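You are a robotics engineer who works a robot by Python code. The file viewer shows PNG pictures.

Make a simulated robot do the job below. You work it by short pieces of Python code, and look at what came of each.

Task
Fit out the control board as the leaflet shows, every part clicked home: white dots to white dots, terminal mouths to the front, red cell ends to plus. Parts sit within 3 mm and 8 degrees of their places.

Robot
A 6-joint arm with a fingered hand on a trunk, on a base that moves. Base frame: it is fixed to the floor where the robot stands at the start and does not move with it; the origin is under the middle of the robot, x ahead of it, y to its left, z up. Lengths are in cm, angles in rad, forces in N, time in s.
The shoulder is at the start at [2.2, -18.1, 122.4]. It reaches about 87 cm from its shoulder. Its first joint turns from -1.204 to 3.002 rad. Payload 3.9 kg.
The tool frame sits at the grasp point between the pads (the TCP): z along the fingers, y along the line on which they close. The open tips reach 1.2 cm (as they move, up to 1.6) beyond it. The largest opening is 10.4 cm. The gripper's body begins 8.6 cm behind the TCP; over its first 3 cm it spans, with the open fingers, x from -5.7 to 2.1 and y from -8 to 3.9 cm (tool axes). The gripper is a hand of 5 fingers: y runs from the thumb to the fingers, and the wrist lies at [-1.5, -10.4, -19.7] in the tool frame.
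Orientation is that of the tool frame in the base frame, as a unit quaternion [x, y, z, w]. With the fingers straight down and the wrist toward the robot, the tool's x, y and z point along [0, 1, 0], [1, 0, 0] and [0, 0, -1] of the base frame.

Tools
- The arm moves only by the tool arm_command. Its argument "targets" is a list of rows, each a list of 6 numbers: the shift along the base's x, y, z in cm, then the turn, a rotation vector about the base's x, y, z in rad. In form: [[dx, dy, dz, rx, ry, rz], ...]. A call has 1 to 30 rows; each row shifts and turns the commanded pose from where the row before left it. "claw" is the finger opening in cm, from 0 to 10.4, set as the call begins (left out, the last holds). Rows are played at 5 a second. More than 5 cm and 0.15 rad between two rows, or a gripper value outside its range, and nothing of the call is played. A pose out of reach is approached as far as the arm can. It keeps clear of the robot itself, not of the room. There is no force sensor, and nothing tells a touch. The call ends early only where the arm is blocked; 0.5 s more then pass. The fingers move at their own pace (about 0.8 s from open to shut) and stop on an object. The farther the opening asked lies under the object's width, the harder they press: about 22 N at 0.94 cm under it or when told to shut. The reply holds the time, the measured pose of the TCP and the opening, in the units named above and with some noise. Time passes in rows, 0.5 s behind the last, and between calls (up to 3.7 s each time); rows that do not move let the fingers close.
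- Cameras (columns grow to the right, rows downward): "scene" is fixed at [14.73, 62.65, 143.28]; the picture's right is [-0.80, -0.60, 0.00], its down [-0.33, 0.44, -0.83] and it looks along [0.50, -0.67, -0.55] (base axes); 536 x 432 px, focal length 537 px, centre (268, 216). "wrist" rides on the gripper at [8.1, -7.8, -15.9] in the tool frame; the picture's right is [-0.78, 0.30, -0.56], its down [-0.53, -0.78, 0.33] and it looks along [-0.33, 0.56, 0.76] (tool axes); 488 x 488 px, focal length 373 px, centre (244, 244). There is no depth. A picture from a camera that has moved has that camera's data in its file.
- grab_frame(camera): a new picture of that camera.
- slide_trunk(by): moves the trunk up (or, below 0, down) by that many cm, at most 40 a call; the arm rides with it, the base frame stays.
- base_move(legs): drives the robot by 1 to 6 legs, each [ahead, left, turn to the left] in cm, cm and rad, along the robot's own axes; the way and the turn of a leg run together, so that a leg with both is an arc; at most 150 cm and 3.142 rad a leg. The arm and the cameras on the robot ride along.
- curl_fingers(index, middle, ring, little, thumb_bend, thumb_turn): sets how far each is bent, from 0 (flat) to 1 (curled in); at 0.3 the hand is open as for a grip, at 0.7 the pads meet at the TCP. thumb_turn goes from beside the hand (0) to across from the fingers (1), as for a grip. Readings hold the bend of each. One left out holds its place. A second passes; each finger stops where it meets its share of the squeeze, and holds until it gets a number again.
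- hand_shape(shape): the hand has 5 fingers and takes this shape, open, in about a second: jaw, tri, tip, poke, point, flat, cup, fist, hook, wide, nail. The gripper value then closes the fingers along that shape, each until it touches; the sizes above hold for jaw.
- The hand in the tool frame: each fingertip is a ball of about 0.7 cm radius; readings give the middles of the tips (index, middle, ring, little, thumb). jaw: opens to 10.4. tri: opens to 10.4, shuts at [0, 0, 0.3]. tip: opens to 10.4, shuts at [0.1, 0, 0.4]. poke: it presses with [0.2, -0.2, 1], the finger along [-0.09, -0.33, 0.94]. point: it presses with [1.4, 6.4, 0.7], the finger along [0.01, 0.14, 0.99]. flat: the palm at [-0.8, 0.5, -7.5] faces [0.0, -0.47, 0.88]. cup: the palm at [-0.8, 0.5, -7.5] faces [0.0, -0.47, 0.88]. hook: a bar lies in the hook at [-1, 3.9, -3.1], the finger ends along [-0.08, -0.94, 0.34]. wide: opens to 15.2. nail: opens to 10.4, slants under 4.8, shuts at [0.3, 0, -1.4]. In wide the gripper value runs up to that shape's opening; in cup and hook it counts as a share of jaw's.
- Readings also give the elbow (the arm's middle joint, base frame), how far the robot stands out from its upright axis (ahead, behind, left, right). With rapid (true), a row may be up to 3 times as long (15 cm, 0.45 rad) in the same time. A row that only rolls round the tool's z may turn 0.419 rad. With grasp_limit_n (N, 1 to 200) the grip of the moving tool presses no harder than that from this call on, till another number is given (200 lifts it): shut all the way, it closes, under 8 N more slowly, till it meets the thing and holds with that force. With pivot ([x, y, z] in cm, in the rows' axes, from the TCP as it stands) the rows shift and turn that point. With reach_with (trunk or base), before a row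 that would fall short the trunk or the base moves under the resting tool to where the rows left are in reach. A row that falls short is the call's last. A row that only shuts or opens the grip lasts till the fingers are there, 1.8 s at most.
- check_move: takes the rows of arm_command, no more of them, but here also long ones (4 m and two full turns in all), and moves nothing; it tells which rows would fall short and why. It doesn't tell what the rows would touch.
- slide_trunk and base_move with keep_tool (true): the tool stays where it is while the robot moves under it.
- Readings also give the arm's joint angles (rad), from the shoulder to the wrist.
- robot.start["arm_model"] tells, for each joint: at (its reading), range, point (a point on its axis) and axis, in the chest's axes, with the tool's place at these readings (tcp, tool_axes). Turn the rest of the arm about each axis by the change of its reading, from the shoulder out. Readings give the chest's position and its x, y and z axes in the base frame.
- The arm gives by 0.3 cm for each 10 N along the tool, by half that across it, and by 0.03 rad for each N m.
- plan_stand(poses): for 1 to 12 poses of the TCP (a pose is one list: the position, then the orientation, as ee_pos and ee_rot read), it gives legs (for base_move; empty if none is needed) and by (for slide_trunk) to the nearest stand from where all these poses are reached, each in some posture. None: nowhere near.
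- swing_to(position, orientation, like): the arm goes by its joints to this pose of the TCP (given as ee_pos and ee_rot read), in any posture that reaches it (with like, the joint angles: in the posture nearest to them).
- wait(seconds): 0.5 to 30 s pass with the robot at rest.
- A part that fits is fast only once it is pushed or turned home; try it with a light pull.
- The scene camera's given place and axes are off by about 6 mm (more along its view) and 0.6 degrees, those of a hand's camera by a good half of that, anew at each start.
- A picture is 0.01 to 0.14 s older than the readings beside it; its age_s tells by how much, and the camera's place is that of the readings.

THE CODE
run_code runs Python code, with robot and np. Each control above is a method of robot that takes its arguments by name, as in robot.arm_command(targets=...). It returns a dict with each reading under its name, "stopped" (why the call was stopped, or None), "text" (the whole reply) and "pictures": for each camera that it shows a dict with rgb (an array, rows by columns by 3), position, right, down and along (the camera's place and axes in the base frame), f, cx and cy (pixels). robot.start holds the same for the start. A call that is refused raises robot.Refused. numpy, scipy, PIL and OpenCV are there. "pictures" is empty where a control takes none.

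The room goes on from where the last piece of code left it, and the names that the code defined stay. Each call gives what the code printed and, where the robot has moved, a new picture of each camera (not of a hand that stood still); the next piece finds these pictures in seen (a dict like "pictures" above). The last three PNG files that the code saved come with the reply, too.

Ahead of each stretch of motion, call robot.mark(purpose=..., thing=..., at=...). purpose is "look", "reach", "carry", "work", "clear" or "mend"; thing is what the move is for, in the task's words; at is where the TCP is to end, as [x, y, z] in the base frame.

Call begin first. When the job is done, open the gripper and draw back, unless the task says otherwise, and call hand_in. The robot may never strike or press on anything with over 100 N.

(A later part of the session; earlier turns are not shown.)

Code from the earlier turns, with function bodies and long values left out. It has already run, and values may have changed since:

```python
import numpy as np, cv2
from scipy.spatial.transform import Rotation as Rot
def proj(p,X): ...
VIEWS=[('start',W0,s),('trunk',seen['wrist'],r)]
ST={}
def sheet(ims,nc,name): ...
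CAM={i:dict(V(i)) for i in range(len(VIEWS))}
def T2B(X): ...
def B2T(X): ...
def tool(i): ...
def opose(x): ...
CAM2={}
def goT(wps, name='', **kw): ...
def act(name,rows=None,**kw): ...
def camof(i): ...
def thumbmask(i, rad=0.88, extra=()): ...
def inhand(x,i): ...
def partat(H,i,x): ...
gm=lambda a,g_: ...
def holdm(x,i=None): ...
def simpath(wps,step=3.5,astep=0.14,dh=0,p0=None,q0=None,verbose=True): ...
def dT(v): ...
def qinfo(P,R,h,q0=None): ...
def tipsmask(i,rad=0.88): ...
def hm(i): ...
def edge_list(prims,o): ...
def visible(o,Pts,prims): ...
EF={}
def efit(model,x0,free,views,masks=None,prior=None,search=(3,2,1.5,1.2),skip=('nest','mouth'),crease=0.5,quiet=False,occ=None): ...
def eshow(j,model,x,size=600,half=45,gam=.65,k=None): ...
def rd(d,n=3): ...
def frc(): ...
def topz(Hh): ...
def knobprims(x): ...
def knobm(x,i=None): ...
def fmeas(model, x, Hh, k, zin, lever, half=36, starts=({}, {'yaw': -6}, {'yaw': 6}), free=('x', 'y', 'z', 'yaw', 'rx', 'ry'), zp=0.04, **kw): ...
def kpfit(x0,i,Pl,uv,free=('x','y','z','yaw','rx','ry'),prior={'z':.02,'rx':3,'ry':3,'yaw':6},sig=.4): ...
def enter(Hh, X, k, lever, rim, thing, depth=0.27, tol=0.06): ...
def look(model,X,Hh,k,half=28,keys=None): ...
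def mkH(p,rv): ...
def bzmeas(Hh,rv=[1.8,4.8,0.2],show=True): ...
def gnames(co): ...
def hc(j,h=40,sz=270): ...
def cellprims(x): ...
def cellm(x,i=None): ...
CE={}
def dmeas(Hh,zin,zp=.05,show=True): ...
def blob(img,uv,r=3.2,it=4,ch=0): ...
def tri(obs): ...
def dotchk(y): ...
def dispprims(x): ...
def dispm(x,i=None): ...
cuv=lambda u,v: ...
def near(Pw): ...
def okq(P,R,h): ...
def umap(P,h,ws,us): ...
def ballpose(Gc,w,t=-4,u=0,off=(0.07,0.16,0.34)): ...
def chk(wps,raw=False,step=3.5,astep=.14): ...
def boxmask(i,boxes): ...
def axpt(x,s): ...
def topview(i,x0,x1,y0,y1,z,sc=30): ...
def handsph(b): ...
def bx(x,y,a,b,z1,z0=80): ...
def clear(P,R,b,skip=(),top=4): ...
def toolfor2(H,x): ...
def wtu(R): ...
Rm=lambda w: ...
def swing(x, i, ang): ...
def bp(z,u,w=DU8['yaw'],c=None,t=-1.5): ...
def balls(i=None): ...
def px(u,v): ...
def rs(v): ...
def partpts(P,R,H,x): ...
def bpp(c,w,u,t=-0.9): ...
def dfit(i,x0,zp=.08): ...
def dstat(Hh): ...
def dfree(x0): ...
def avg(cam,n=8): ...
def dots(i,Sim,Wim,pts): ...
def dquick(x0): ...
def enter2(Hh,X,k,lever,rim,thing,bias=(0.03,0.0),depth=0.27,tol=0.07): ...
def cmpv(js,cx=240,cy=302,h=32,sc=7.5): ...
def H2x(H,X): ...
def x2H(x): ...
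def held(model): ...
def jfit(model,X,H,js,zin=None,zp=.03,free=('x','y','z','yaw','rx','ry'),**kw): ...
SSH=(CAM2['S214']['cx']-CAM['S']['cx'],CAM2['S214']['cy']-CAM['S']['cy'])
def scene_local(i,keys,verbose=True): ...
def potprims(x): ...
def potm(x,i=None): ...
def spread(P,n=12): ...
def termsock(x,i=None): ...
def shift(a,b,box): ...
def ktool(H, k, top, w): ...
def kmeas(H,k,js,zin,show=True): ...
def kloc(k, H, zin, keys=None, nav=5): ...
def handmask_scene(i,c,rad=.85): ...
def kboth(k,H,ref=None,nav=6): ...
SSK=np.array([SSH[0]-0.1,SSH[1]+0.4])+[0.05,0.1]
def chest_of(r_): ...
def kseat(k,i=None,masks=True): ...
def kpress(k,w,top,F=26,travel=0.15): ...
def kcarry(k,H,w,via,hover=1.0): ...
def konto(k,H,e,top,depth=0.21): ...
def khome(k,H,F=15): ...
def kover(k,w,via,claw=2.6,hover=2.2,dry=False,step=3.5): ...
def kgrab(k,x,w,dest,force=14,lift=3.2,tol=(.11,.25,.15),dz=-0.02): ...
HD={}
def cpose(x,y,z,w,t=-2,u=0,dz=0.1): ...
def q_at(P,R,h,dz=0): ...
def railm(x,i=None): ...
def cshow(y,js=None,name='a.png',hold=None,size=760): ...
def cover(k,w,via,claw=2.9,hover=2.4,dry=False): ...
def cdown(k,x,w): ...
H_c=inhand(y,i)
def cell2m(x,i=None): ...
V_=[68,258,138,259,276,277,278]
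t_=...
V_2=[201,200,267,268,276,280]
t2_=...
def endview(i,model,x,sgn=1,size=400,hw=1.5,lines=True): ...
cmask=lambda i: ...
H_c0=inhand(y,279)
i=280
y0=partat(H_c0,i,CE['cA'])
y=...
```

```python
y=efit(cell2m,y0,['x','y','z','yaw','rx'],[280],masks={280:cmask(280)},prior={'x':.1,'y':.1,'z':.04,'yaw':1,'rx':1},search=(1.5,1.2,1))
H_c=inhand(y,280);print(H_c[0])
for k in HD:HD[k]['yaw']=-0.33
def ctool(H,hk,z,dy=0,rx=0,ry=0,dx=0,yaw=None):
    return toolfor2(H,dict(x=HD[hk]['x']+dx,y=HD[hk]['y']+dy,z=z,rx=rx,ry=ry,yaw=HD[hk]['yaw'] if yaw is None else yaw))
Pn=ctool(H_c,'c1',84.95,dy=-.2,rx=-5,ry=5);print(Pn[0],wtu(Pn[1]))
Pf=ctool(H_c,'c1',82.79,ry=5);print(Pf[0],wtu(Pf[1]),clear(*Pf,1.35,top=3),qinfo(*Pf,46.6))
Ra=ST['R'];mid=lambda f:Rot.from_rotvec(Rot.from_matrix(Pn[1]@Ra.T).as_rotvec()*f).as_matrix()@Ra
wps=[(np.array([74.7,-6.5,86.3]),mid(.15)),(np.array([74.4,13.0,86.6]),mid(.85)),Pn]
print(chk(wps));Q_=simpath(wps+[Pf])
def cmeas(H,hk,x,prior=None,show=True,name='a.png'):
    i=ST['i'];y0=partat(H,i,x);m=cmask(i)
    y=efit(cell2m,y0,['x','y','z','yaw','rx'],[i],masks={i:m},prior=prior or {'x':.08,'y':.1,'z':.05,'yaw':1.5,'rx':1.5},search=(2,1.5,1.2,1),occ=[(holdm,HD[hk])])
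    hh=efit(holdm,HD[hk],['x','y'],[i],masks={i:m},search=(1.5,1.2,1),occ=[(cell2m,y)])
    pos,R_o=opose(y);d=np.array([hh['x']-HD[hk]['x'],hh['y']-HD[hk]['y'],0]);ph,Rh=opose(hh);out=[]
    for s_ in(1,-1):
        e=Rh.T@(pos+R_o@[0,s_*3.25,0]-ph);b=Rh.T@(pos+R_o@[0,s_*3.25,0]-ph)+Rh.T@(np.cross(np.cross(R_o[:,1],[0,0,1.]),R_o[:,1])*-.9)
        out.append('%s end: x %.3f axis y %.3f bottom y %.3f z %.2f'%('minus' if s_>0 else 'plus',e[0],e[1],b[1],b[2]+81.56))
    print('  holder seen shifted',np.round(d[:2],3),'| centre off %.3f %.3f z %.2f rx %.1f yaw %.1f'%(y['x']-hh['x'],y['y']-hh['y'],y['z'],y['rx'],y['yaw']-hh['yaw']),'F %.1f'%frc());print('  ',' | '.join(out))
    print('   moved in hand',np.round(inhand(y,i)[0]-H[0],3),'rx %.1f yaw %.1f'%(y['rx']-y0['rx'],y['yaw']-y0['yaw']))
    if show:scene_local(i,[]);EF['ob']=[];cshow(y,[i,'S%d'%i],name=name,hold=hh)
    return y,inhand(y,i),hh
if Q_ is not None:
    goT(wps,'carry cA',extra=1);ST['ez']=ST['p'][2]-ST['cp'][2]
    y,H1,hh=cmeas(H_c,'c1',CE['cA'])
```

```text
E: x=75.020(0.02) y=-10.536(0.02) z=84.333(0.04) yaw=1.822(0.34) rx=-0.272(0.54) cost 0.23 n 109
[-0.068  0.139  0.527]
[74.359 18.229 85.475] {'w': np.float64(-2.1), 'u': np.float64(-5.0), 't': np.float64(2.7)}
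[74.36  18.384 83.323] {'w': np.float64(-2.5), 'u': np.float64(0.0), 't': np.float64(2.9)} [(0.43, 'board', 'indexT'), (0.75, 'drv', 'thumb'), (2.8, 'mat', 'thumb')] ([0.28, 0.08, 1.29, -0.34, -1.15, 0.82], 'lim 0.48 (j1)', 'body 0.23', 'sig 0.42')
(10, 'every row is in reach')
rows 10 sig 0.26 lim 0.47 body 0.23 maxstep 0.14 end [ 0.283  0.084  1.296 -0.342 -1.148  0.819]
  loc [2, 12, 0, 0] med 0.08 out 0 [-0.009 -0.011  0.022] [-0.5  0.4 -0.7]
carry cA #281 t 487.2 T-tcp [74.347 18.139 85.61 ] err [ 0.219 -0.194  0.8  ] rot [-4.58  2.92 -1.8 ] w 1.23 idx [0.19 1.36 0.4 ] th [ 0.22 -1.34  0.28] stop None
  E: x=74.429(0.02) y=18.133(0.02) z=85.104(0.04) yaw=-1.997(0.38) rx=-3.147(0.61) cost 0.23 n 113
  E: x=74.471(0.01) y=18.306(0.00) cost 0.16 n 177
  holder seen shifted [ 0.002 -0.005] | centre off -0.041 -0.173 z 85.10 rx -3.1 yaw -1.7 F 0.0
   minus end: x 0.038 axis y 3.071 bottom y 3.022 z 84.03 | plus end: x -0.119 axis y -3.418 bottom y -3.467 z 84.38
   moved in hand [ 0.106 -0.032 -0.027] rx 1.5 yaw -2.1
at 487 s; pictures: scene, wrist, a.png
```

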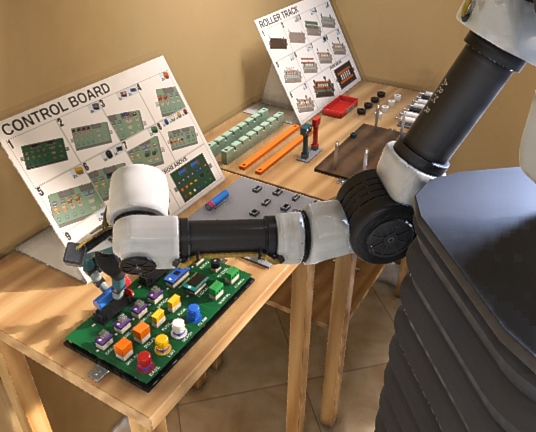

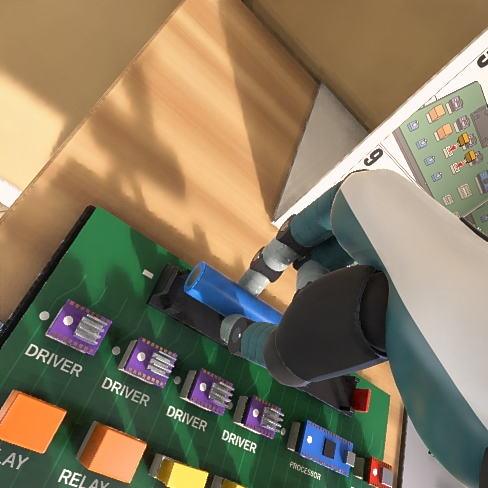

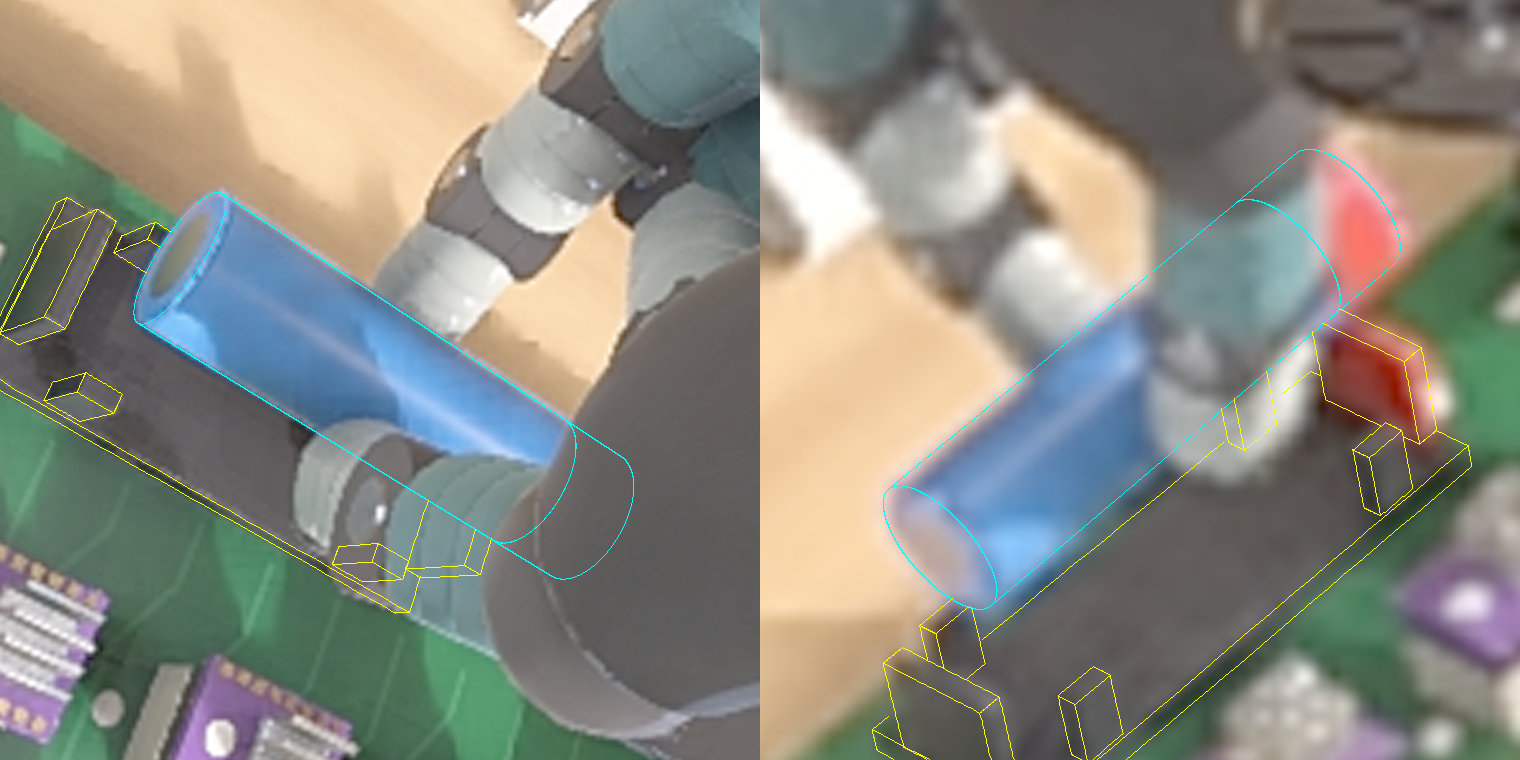

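```python
def handmask_S(i,c,y,rad=.9):
    # pixels of the scene picture hidden by the hand in front of the cell
    m=np.zeros(c['rgb'].shape[:2],np.uint8);p,R_t=tool(i);f=np.array(VIEWS[i][2]['fingertips']);b=(f[0][1]-f[4][1])/2
    C_s,r_s,n_s=handsph(b);W=p+(C_s+[f[[0,4],0].mean(),f[[0,4],1].mean()+.12,0])@R_t.T;pos,R_o=opose(y)
    for X,r_ in zip(W,r_s):
        uv=proj(c,X);cv2.circle(m,(int(round(uv[0]*8-4)),int(round(uv[1]*8-4))),int(8*(r_+.1)*c['f']/((X-c['position'])@c['along'])),1,-1,shift=3)
    return m
def cboth(H,hk,x,nav=8,prior=None,name='a.png'):
    i=ST['i'];y,H1,hh=cmeas(H,hk,x,prior=prior,show=False)
    Sav=avg('scene',nav);CAM2['SA']=c=dict(camof('S%d'%i),rgb=np.clip(Sav+.5,0,255).astype(np.uint8));c['cx'],c['cy']=CAM['S']['cx']+SSH2[0],CAM['S']['cy']+SSH2[1]
    d=np.array([hh['x']-HD[hk]['x'],hh['y']-HD[hk]['y'],0]);CAM2['WA']=dict(CAM[i],position=CAM[i]['position']-T2B(d));y=dict(y,x=y['x']-d[0],y=y['y']-d[1])
    y2=efit(cell2m,y,['x','y','z','yaw','rx'],['WA','SA'],masks={'WA':cmask(i),'SA':handmask_S(i,c,y)},prior={'x':.15,'y':.15,'z':.15,'yaw':3,'rx':3},search=(1.5,1.2,1),occ=[(holdm,HD[hk])],skip=())
    pos,R_o=opose(y2);ph,Rh=opose(HD[hk]);out=[]
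    for s_ in(1,-1):
        e=Rh.T@(pos+R_o@[0,s_*3.25,0]-ph);b=e+Rh.T@(np.cross(np.cross(R_o[:,1],[0,0,1.]),R_o[:,1])*-.9)
        out.append('%s end: x %.3f axis y %.3f bottom y %.3f z %.2f'%('minus' if s_>0 else 'plus',e[0],e[1],b[1],b[2]+81.56))
    print('  BOTH centre off %.3f %.3f z %.2f rx %.1f yaw %.1f'%(y2['x']-HD[hk]['x'],y2['y']-HD[hk]['y'],y2['z'],y2['rx'],y2['yaw']-HD[hk]['yaw']));print('  ',' | '.join(out))
    cshow(y2,['WA','SA'],name=name,hold=HD[hk]);return y2,inhand(dict(y2,x=y2['x']+d[0],y=y2['y']+d[1]),i)
# local shift of the scene camera at the holders, from a picture with both holders free
c=dict(camof('S266'));js=['S266','S267','S268','S276','S277','S278','S279','S280'];c['rgb']=np.clip(np.mean([camof(j)['rgb'].astype(np.float32) for j in js],0)+.5,0,255).astype(np.uint8);c['cx'],c['cy']=CAM['S']['cx'],CAM['S']['cy'];CAM2['SB']=c;SHL={}
for hk in HD:
    hh=efit(holdm,HD[hk],['x','y'],['SB'],search=(1.5,1.2,1),skip=tuple('clip%d%d_'%(a,b) for a in(1,-1) for b in(1,-1)))
    SHL[hk]=proj(c,T2B([hh['x'],hh['y'],82.3]))-proj(c,T2B([HD[hk]['x'],HD[hk]['y'],82.3]));print(hk,SHL[hk])
print(SSH,SSK)
sheet([eshow('SB',holdm,hh,760,36)],1,'b.png')
SSH2=SHL['c1'];y,H2_=cboth(H1,'c1',CE['cA'])
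```

```text
E: x=74.622(0.03) y=7.870(0.04) cost 0.42 n 70
c2 [-0.799 -0.552]
  E: x=74.594(0.03) y=18.239(0.03) cost 0.31 n 69
c1 [-0.256 -0.55 ]
(np.float64(0.07315093382578652), np.float64(-0.2911869470253805)) [0.023 0.209]
  E: x=74.419(0.02) y=18.148(0.02) z=85.124(0.04) yaw=-1.913(0.35) rx=-2.945(0.57) cost 0.17 n 111
  E: x=74.471(0.01) y=18.306(0.00) cost 0.16 n 176
  holder seen shifted [ 0.002 -0.005] | centre off -0.052 -0.158 z 85.12 rx -2.9 yaw -1.6 F 0.0
   minus end: x 0.024 axis y 3.087 bottom y 3.041 z 84.06 | plus end: x -0.126 axis y -3.403 bottom y -3.449 z 84.39
   moved in hand [ 0.013 -0.012 -0.02 ] rx 0.2 yaw 0.1
  E: x=74.425(0.03) y=18.145(0.02) z=85.107(0.06) yaw=-1.973(0.38) rx=-3.106(0.61) cost 0.31 n 171
  BOTH centre off -0.044 -0.166 z 85.11 rx -3.1 yaw -1.6
   minus end: x 0.034 axis y 3.078 bottom y 3.029 z 84.03 | plus end: x -0.120 axis y -3.411 bottom y -3.459 z 84.38
at 487 s; pictures: b.png, a.png
```

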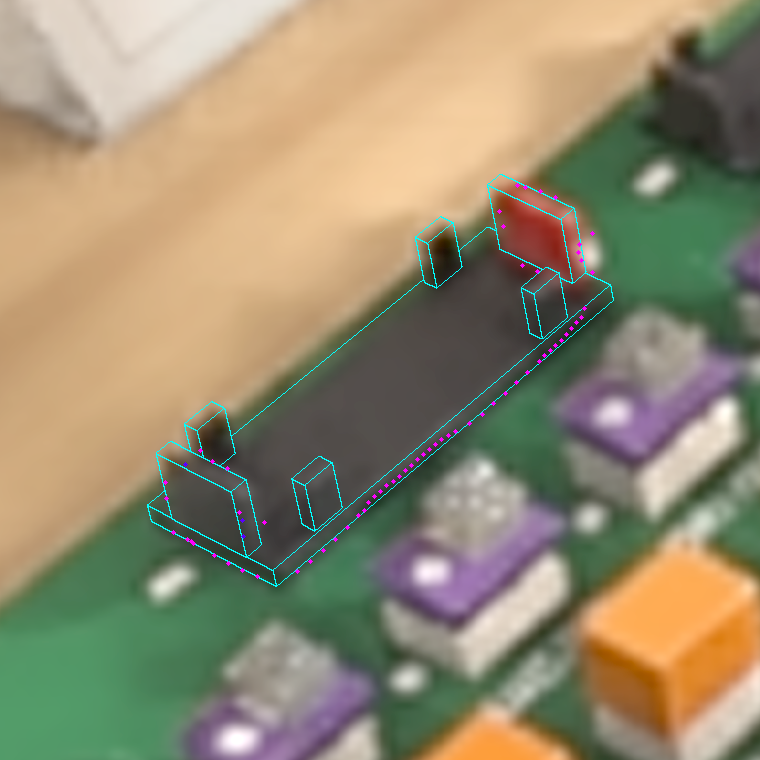

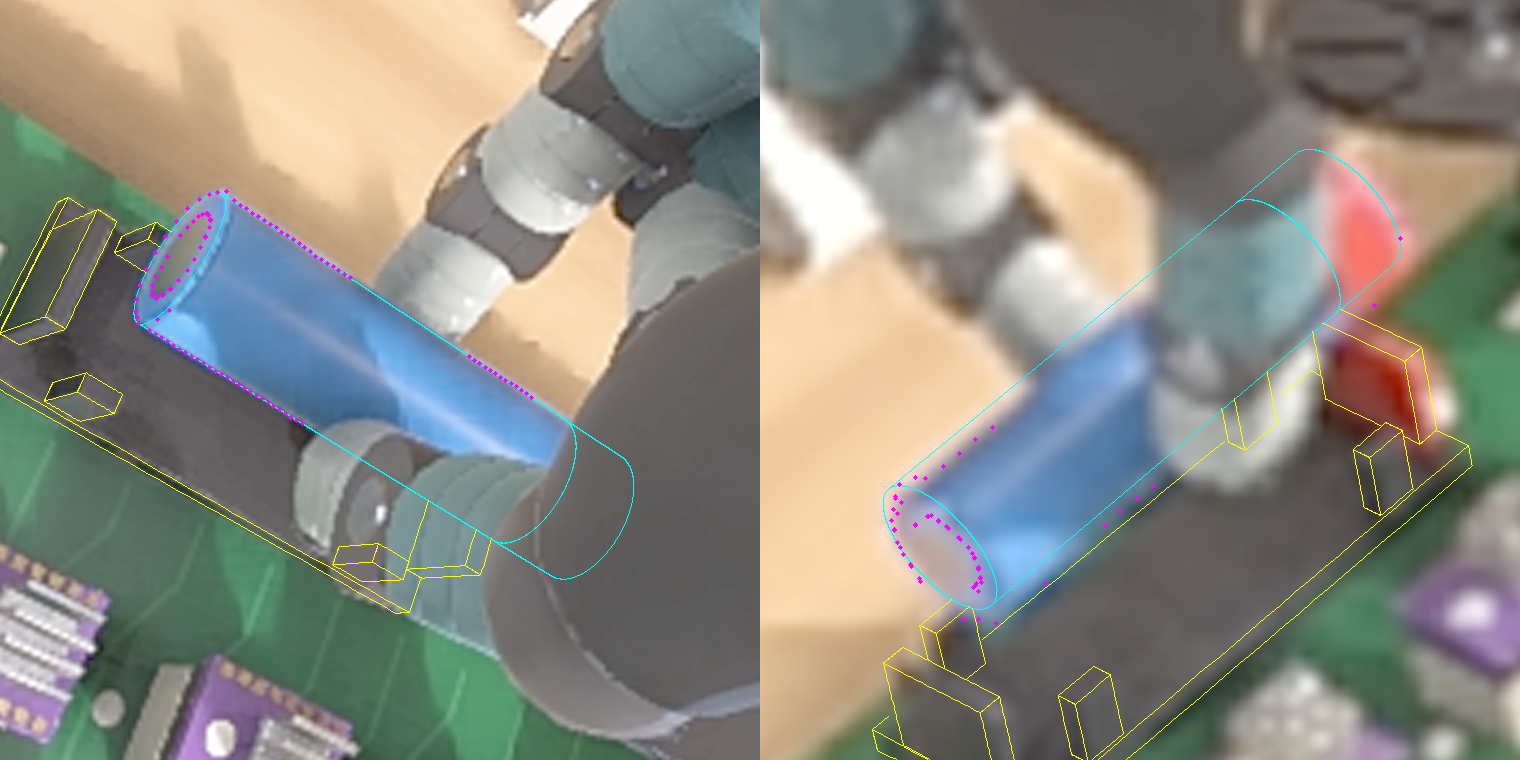

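```python
SSH2=np.array([SSH[0]-0.1,SSH[1]+0.4])
H_c=H2_
Pn=ctool(H_c,'c1',84.12,dy=-.17,rx=-4.6,ry=y['ry']);print(Pn[0]-B2T(ST['p']),wtu(Pn[1]))
robot.mark(purpose='work',thing='cell',at=T2B(ctool(H_c,'c1',82.79,ry=y['ry'])[0]).tolist())
goT([(0.5*(Pn[0]+B2T(ST['p'])),Pn[1]),Pn],'minus end in',step=.6,astep=.03,extra=1)
y,H1=cboth(H_c,'c1',CE['cA'])
```

```text
[ 0.042  0.012 -0.987] {'w': np.float64(0.1), 'u': np.float64(-6.1), 't': np.float64(2.9)}
  loc [2, 11, 0, 0] med 0.07 out 0 [-0.017 -0.072 -0.002] [-0.8  1.5 -0.6]
minus end in #282 t 488.3 T-tcp [74.34  18.303 84.605] err [ 0.171 -0.041  0.781] rot [-6.26  2.92 -0.16] w 1.2 idx [0.19 1.36 0.4 ] th [ 0.22 -1.34  0.28] stop None
  E: x=74.411(0.02) y=18.368(0.02) z=84.134(0.04) yaw=-2.279(0.37) rx=-4.284(0.57) cost 0.23 n 111
  E: x=74.467(0.00) y=18.303(0.01) cost 0.15 n 168
  holder seen shifted [-0.002 -0.008] | centre off -0.056 0.065 z 84.13 rx -4.3 yaw -1.9 F -0.6
   minus end: x 0.032 axis y 3.305 bottom y 3.238 z 83.00 | plus end: x -0.145 axis y -3.175 bottom y -3.241 z 83.48
   moved in hand [ 0.072 -0.011 -0.04 ] rx 0.5 yaw -1.8
  E: x=74.410(0.03) y=18.373(0.02) z=84.137(0.06) yaw=-2.536(0.38) rx=-4.683(0.59) cost 0.27 n 172
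  BOTH centre off -0.059 0.061 z 84.14 rx -4.7 yaw -2.2
   minus end: x 0.041 axis y 3.299 bottom y 3.226 z 82.98 | plus end: x -0.161 axis y -3.177 bottom y -3.250 z 83.51
at 488 s; pictures: scene, wrist, a.png
```

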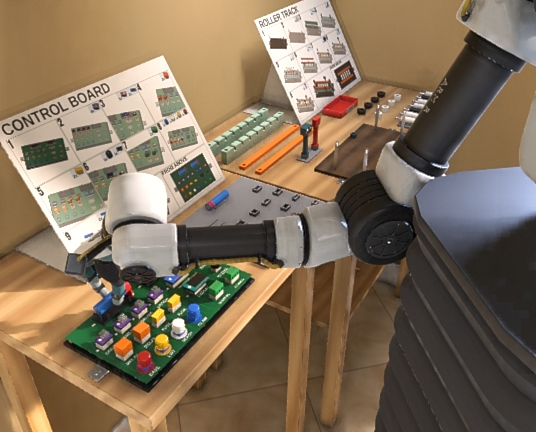

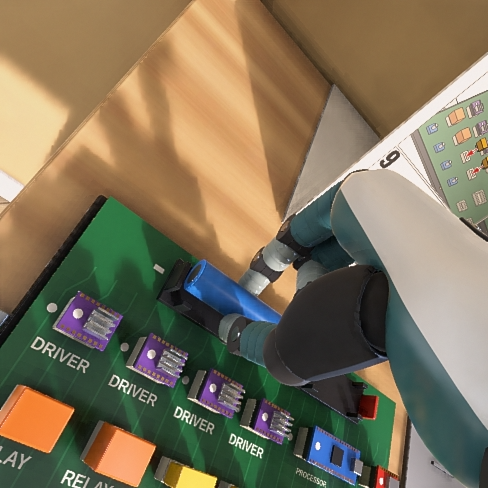

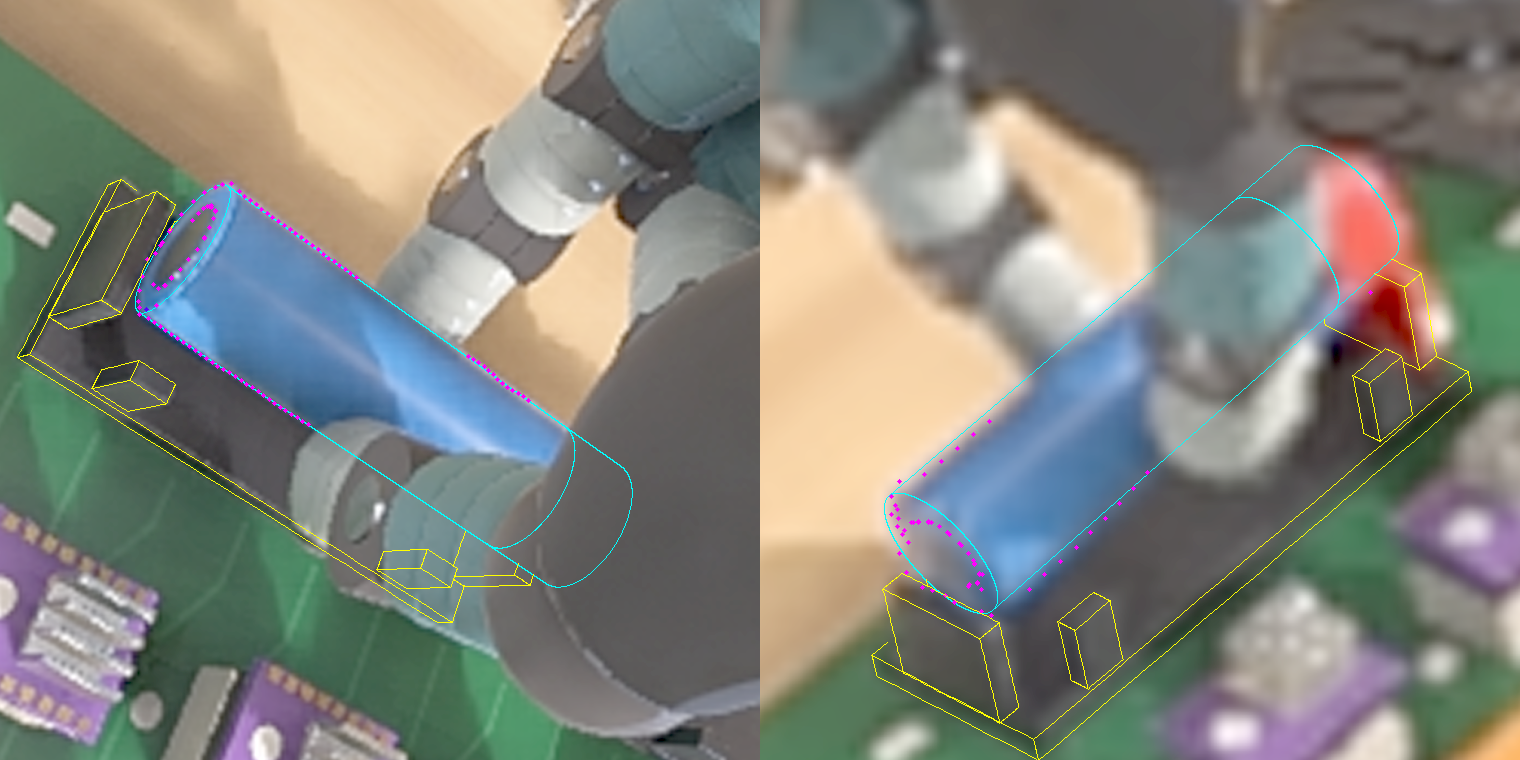

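```python
H_c=H1;ST['ez']=ST['p'][2]-ST['cp'][2]
act('plus end in',[dT([0.03,0,-.2]),dT([0.02,0,-.2]),dT([0,0,-.2]),[0.]*6])
y,H1=cboth(H_c,'c1',CE['cA'])
```

```text
loc [1, 10, 0, 0] med 0.11 out 0 [-0.041  0.     0.003] [ 0.3 -0.4 -2. ]
plus end in #283 t 489.2 T-tcp [74.46  18.361 84.154] err [0.24  0.016 0.93 ] rot [-6.19  2.9  -0.14] w 1.18 idx [0.19 1.31 0.42] th [ 0.24 -1.35  0.23] stop None
  E: x=74.480(0.02) y=18.447(0.03) z=83.720(0.04) yaw=-0.459(0.49) rx=-5.286(0.85) cost 0.23 n 98
  E: x=74.468(0.00) y=18.305(0.01) cost 0.13 n 156
  holder seen shifted [-0.001 -0.007] | centre off 0.012 0.143 z 83.72 rx -5.3 yaw -0.1 F 5.0
   minus end: x -0.008 axis y 3.379 bottom y 3.297 z 82.53 | plus end: x 0.031 axis y -3.094 bottom y -3.176 z 83.13
   moved in hand [ 0.021 -0.049 -0.034] rx -0.7 yaw 2.0
  E: x=74.471(0.03) y=18.447(0.03) z=83.743(0.07) yaw=-0.831(0.58) rx=-6.011(0.97) cost 0.29 n 144
  BOTH centre off 0.002 0.136 z 83.74 rx -6.0 yaw -0.5
   minus end: x -0.001 axis y 3.368 bottom y 3.275 z 82.51 | plus end: x 0.003 axis y -3.096 bottom y -3.190 z 83.19
at 489 s; pictures: scene, wrist, a.png
```

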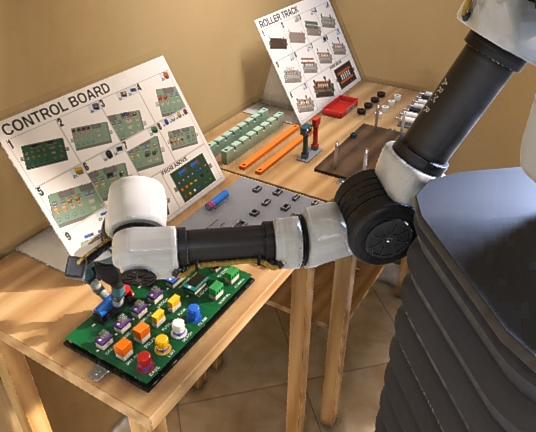

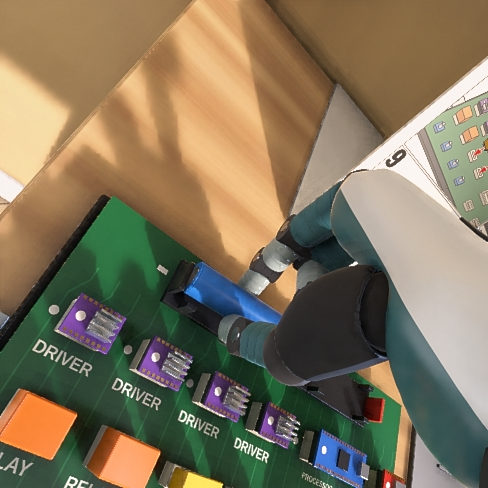

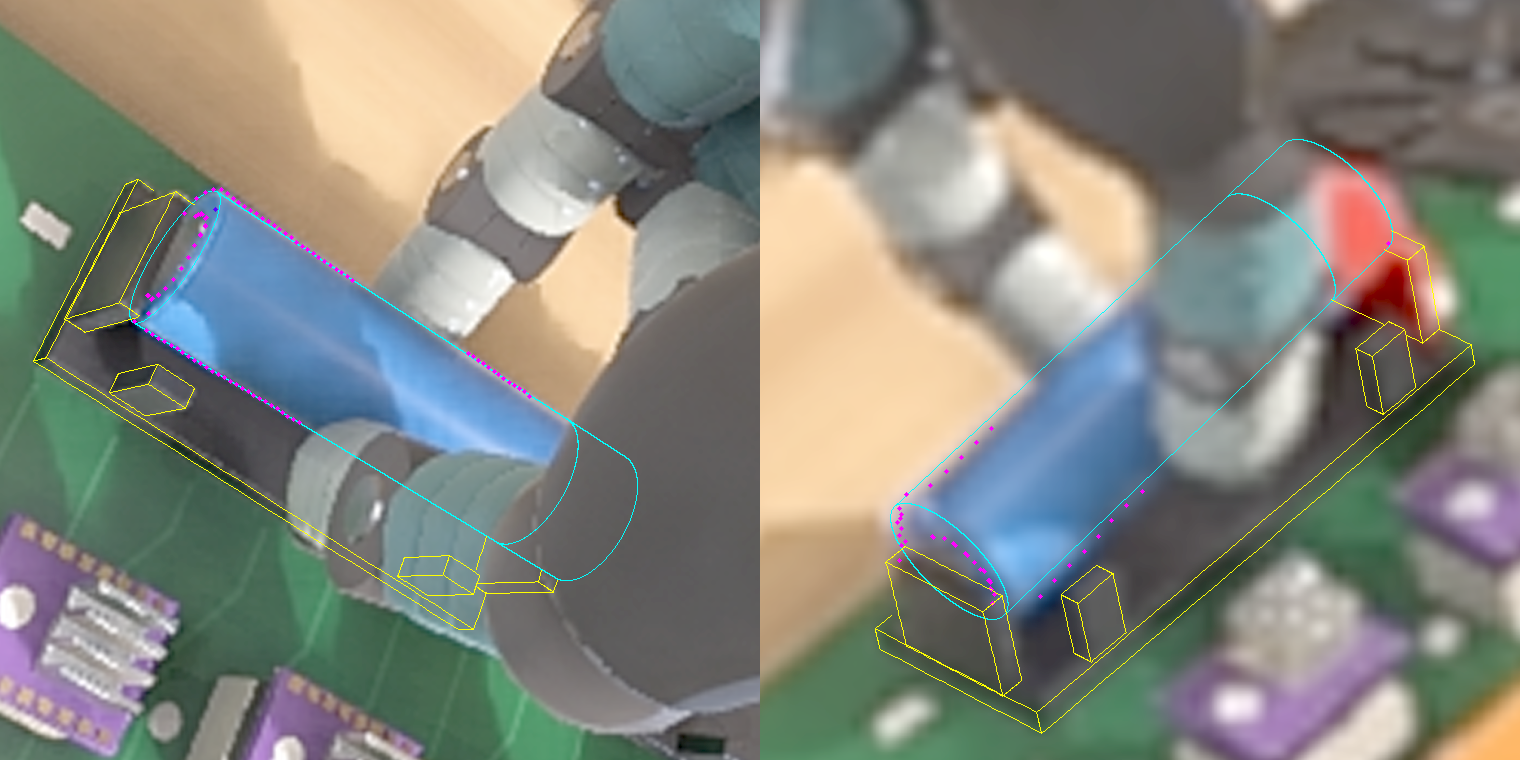

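```python
def sview(j,P,h=16,size=500,g=.6):
    c=camof(j);uv=proj(camof('SA'),T2B(P));sc=size/(2*h);M=np.array([[1/sc,0,uv[0]-h-.5+.5/sc],[0,1/sc,uv[1]-h-.5+.5/sc]]);a=np.ascontiguousarray(gm(cv2.warpAffine(c['rgb'],M,(size,size),flags=cv2.INTER_CUBIC|cv2.WARP_INVERSE_MAP),g))
    for q in range(0,size,int(size/8)):cv2.line(a,(q,0),(q,size),(90,90,90),1);cv2.line(a,(0,q),(size,q),(90,90,90),1)
    return a
Pp=[74.45,15.2,83.6];Pm=[74.45,21.4,83.4]
sheet([sview(j,Pp) for j in('S281','S282','SA')]+[sview(j,Pm) for j in('S281','S282','SA')],3,'b.png')
c=camof('SA');print(proj(c,T2B(np.array(Pp)+[0,0,-1]))-proj(c,T2B(Pp)),proj(c,T2B(np.array(Pp)+[1,0,0]))-proj(c,T2B(Pp)),proj(c,T2B(np.array(Pp)+[0,1,0]))-proj(c,T2B(Pp)))
cmpv([282,283],cx=215,cy=295)
```

```text
[0.876 4.592] [-4.571 -2.112] [-4.326  3.563]
at 489 s; pictures: b.png, a.png
```

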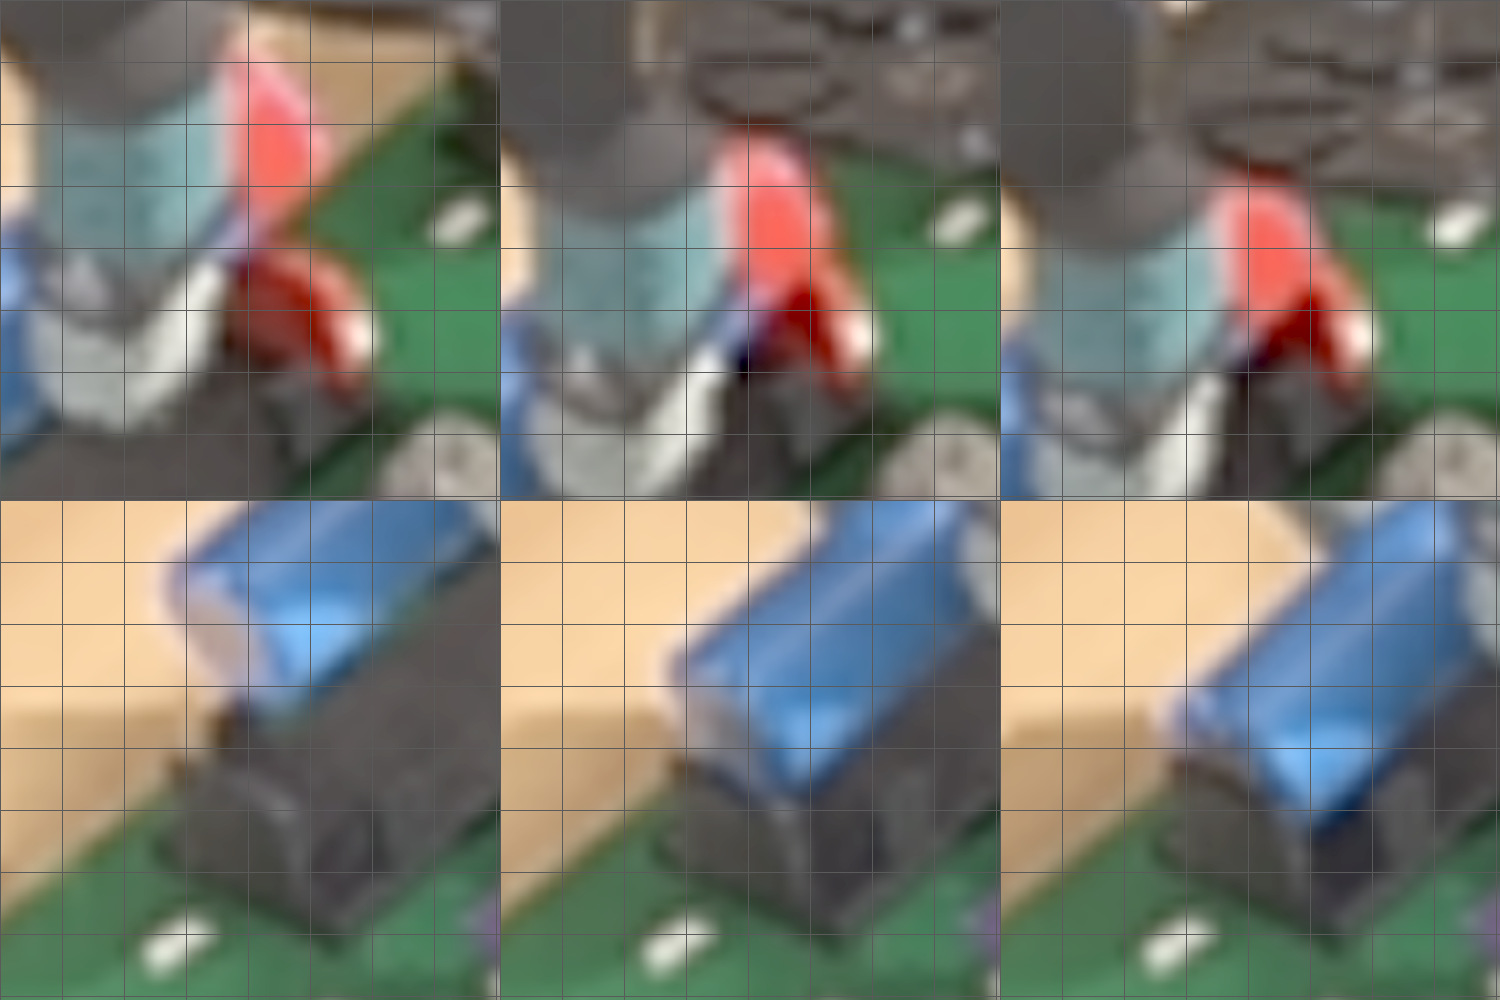

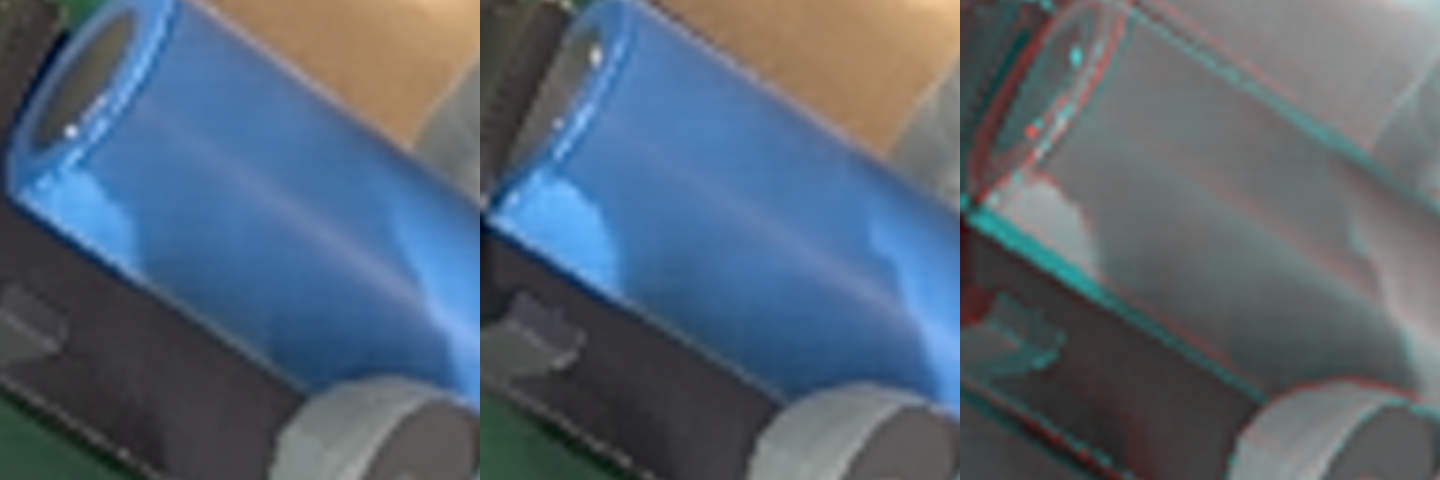

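```python
yy=dict(y,rx=-5.0,z=83.66,yaw=-.33);H_c=inhand(yy,ST['i'])
Pn=toolfor2(H_c,dict(yy,y=yy['y']-0.06,z=82.98,rx=0));print(Pn[0]-B2T(ST['p']),wtu(Pn[1]))
P0_=B2T(ST['p']);Ra=ST['R'];mid=lambda f:(P0_+(Pn[0]-P0_)*f,Rot.from_rotvec(Rot.from_matrix(Pn[1]@Ra.T).as_rotvec()*f).as_matrix()@Ra)
goT([mid(.33),mid(.67),Pn],'level cA',step=.6,astep=.04,extra=1,ease=False)
y,H1=cboth(H_c,'c1',CE['cA'])
```

```text
[-0.001 -0.102 -0.689] {'w': np.float64(-0.4), 'u': np.float64(-1.2), 't': np.float64(2.9)}
  loc [1, 11, 0, 0] med 0.15 out 0 [ 0.033 -0.016  0.022] [-0.2  0.9  0.1]
level cA #284 t 490.1 T-tcp [74.483 18.299 83.942] err [0.265 0.056 1.407] rot [-1.45  2.56 -0.37] w 1.28 idx [0.19 1.31 0.42] th [ 0.24 -1.35  0.23] stop None
  E: x=74.465(0.02) y=18.518(0.03) z=83.488(0.04) yaw=1.652(0.58) rx=-0.503(1.07) cost 0.42 n 89
  E: x=74.470(0.01) y=18.305(0.01) cost 0.14 n 139
  holder seen shifted [ 0.001 -0.007] | centre off -0.006 0.213 z 83.49 rx -0.5 yaw 2.0 F 20.9
   minus end: x -0.122 axis y 3.461 bottom y 3.453 z 82.56 | plus end: x 0.108 axis y -3.035 bottom y -3.043 z 82.62
   moved in hand [ 0.092 -0.035 -0.032] rx -0.3 yaw 1.9
  E: x=74.376(0.03) y=18.702(0.03) z=83.686(0.07) yaw=3.319(0.59) rx=3.099(0.99) cost 0.34 n 133
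  BOTH centre off -0.093 0.391 z 83.69 rx 3.1 yaw 3.6
   minus end: x -0.287 axis y 3.630 bottom y 3.678 z 82.96 | plus end: x 0.096 axis y -2.849 bottom y -2.801 z 82.61
at 490 s; pictures: scene, wrist, a.png
```

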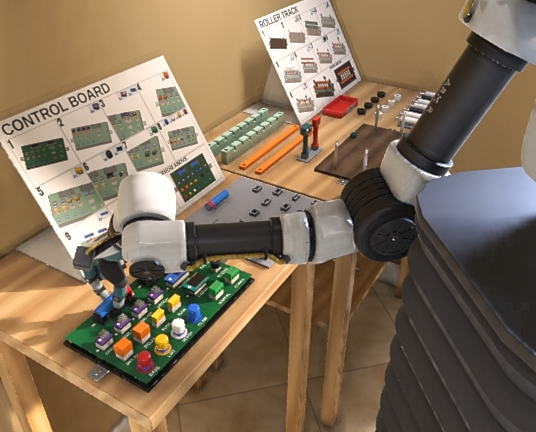

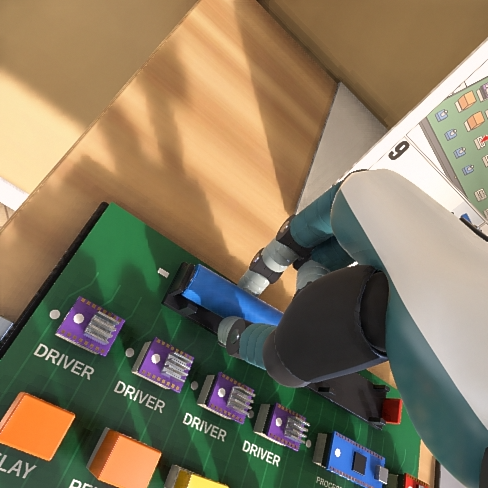

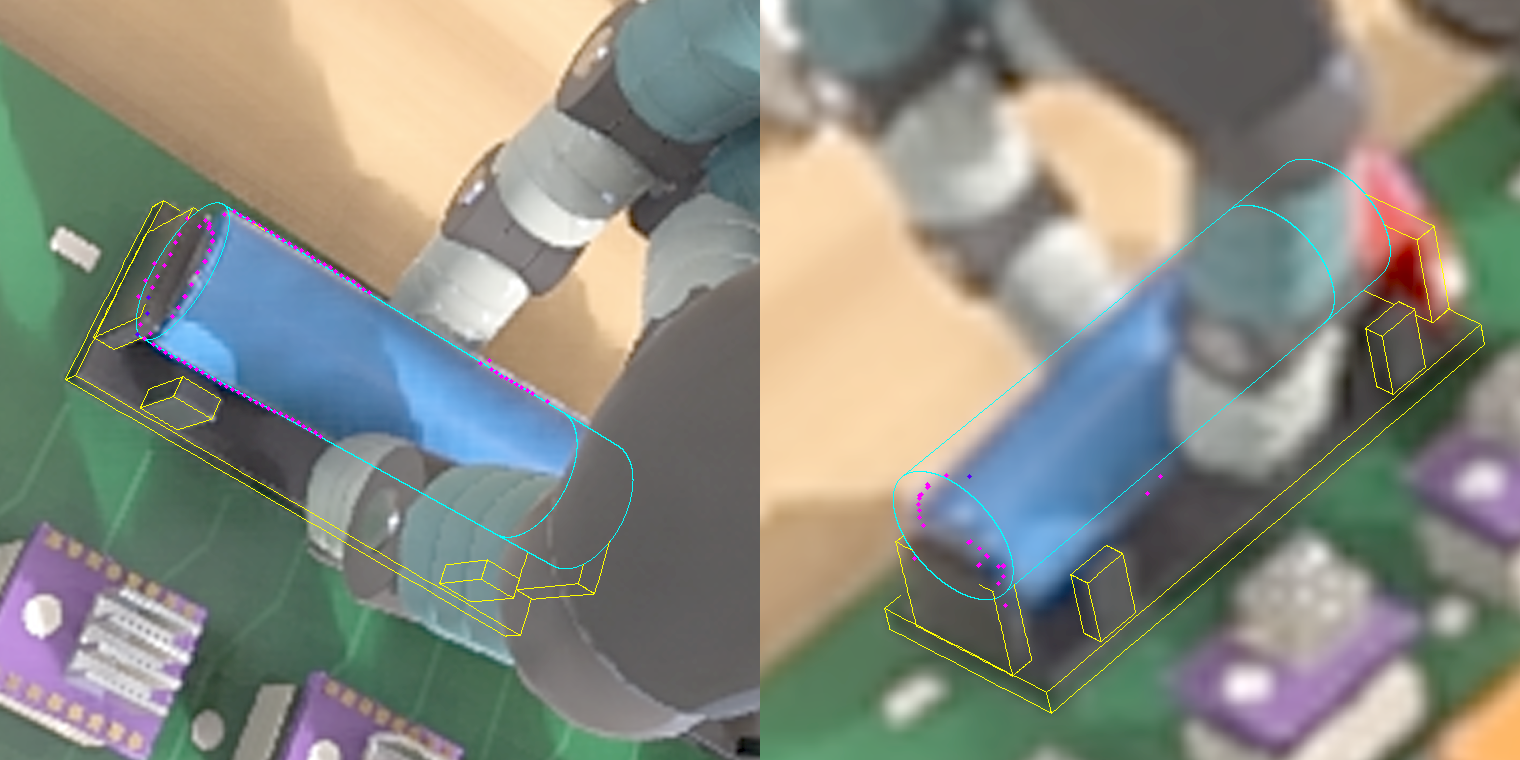

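```python
sheet([sview(j,Pp) for j in('S282','S283','SA')]+[sview(j,Pm) for j in('S282','S283','SA')],3,'b.png')
i=ST['i'];Wav=avg('wrist',6);CAM2['WA']=dict(CAM2['WA'],rgb=np.clip(Wav+.5,0,255).astype(np.uint8))
out=[]
for z_,rx_ in((83.5,-8),(83.4,-6),(83.3,-9),(83.2,-5),(83.4,-3),(83.0,-3)):
    x_=dict(CE['cA'],x=HD['c1']['x'],y=HD['c1']['y'],z=z_,rx=rx_,ry=0,yaw=-.33)
    t_=efit(cell2m,x_,['x','y','z','yaw','rx'],['WA'],masks={'WA':cmask(i)},prior={'x':.03,'y':.08,'z':.3,'yaw':.7,'rx':5},search=(2,1.5,1.2,1),occ=[(holdm,HD['c1'])]);out.append((t_['cost'],t_,EF['ob']))
out.sort(key=lambda a:a[0]);y=out[0][1];EF['ob']=out[0][2];cshow(y,['WA','SA'],hold=HD['c1'])
```

```text
E: x=74.455(0.03) y=18.380(0.03) z=83.611(0.06) yaw=-0.172(0.44) rx=-8.571(1.04) cost 0.30 n 84
  E: x=74.481(0.02) y=18.355(0.03) z=83.433(0.05) yaw=-0.446(0.50) rx=-6.715(1.14) cost 0.18 n 76
  E: x=74.482(0.02) y=18.350(0.03) z=83.432(0.05) yaw=-0.536(0.50) rx=-6.927(1.13) cost 0.14 n 78
  E: x=74.484(0.02) y=18.353(0.03) z=83.425(0.05) yaw=-0.422(0.50) rx=-6.656(1.12) cost 0.14 n 73
  E: x=74.443(0.03) y=18.448(0.03) z=83.547(0.06) yaw=-0.163(0.56) rx=-3.463(1.18) cost 0.51 n 90
  E: x=74.487(0.02) y=18.354(0.03) z=83.418(0.05) yaw=-0.347(0.49) rx=-6.459(1.10) cost 0.18 n 75
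at 490 s; pictures: b.png, a.png
```

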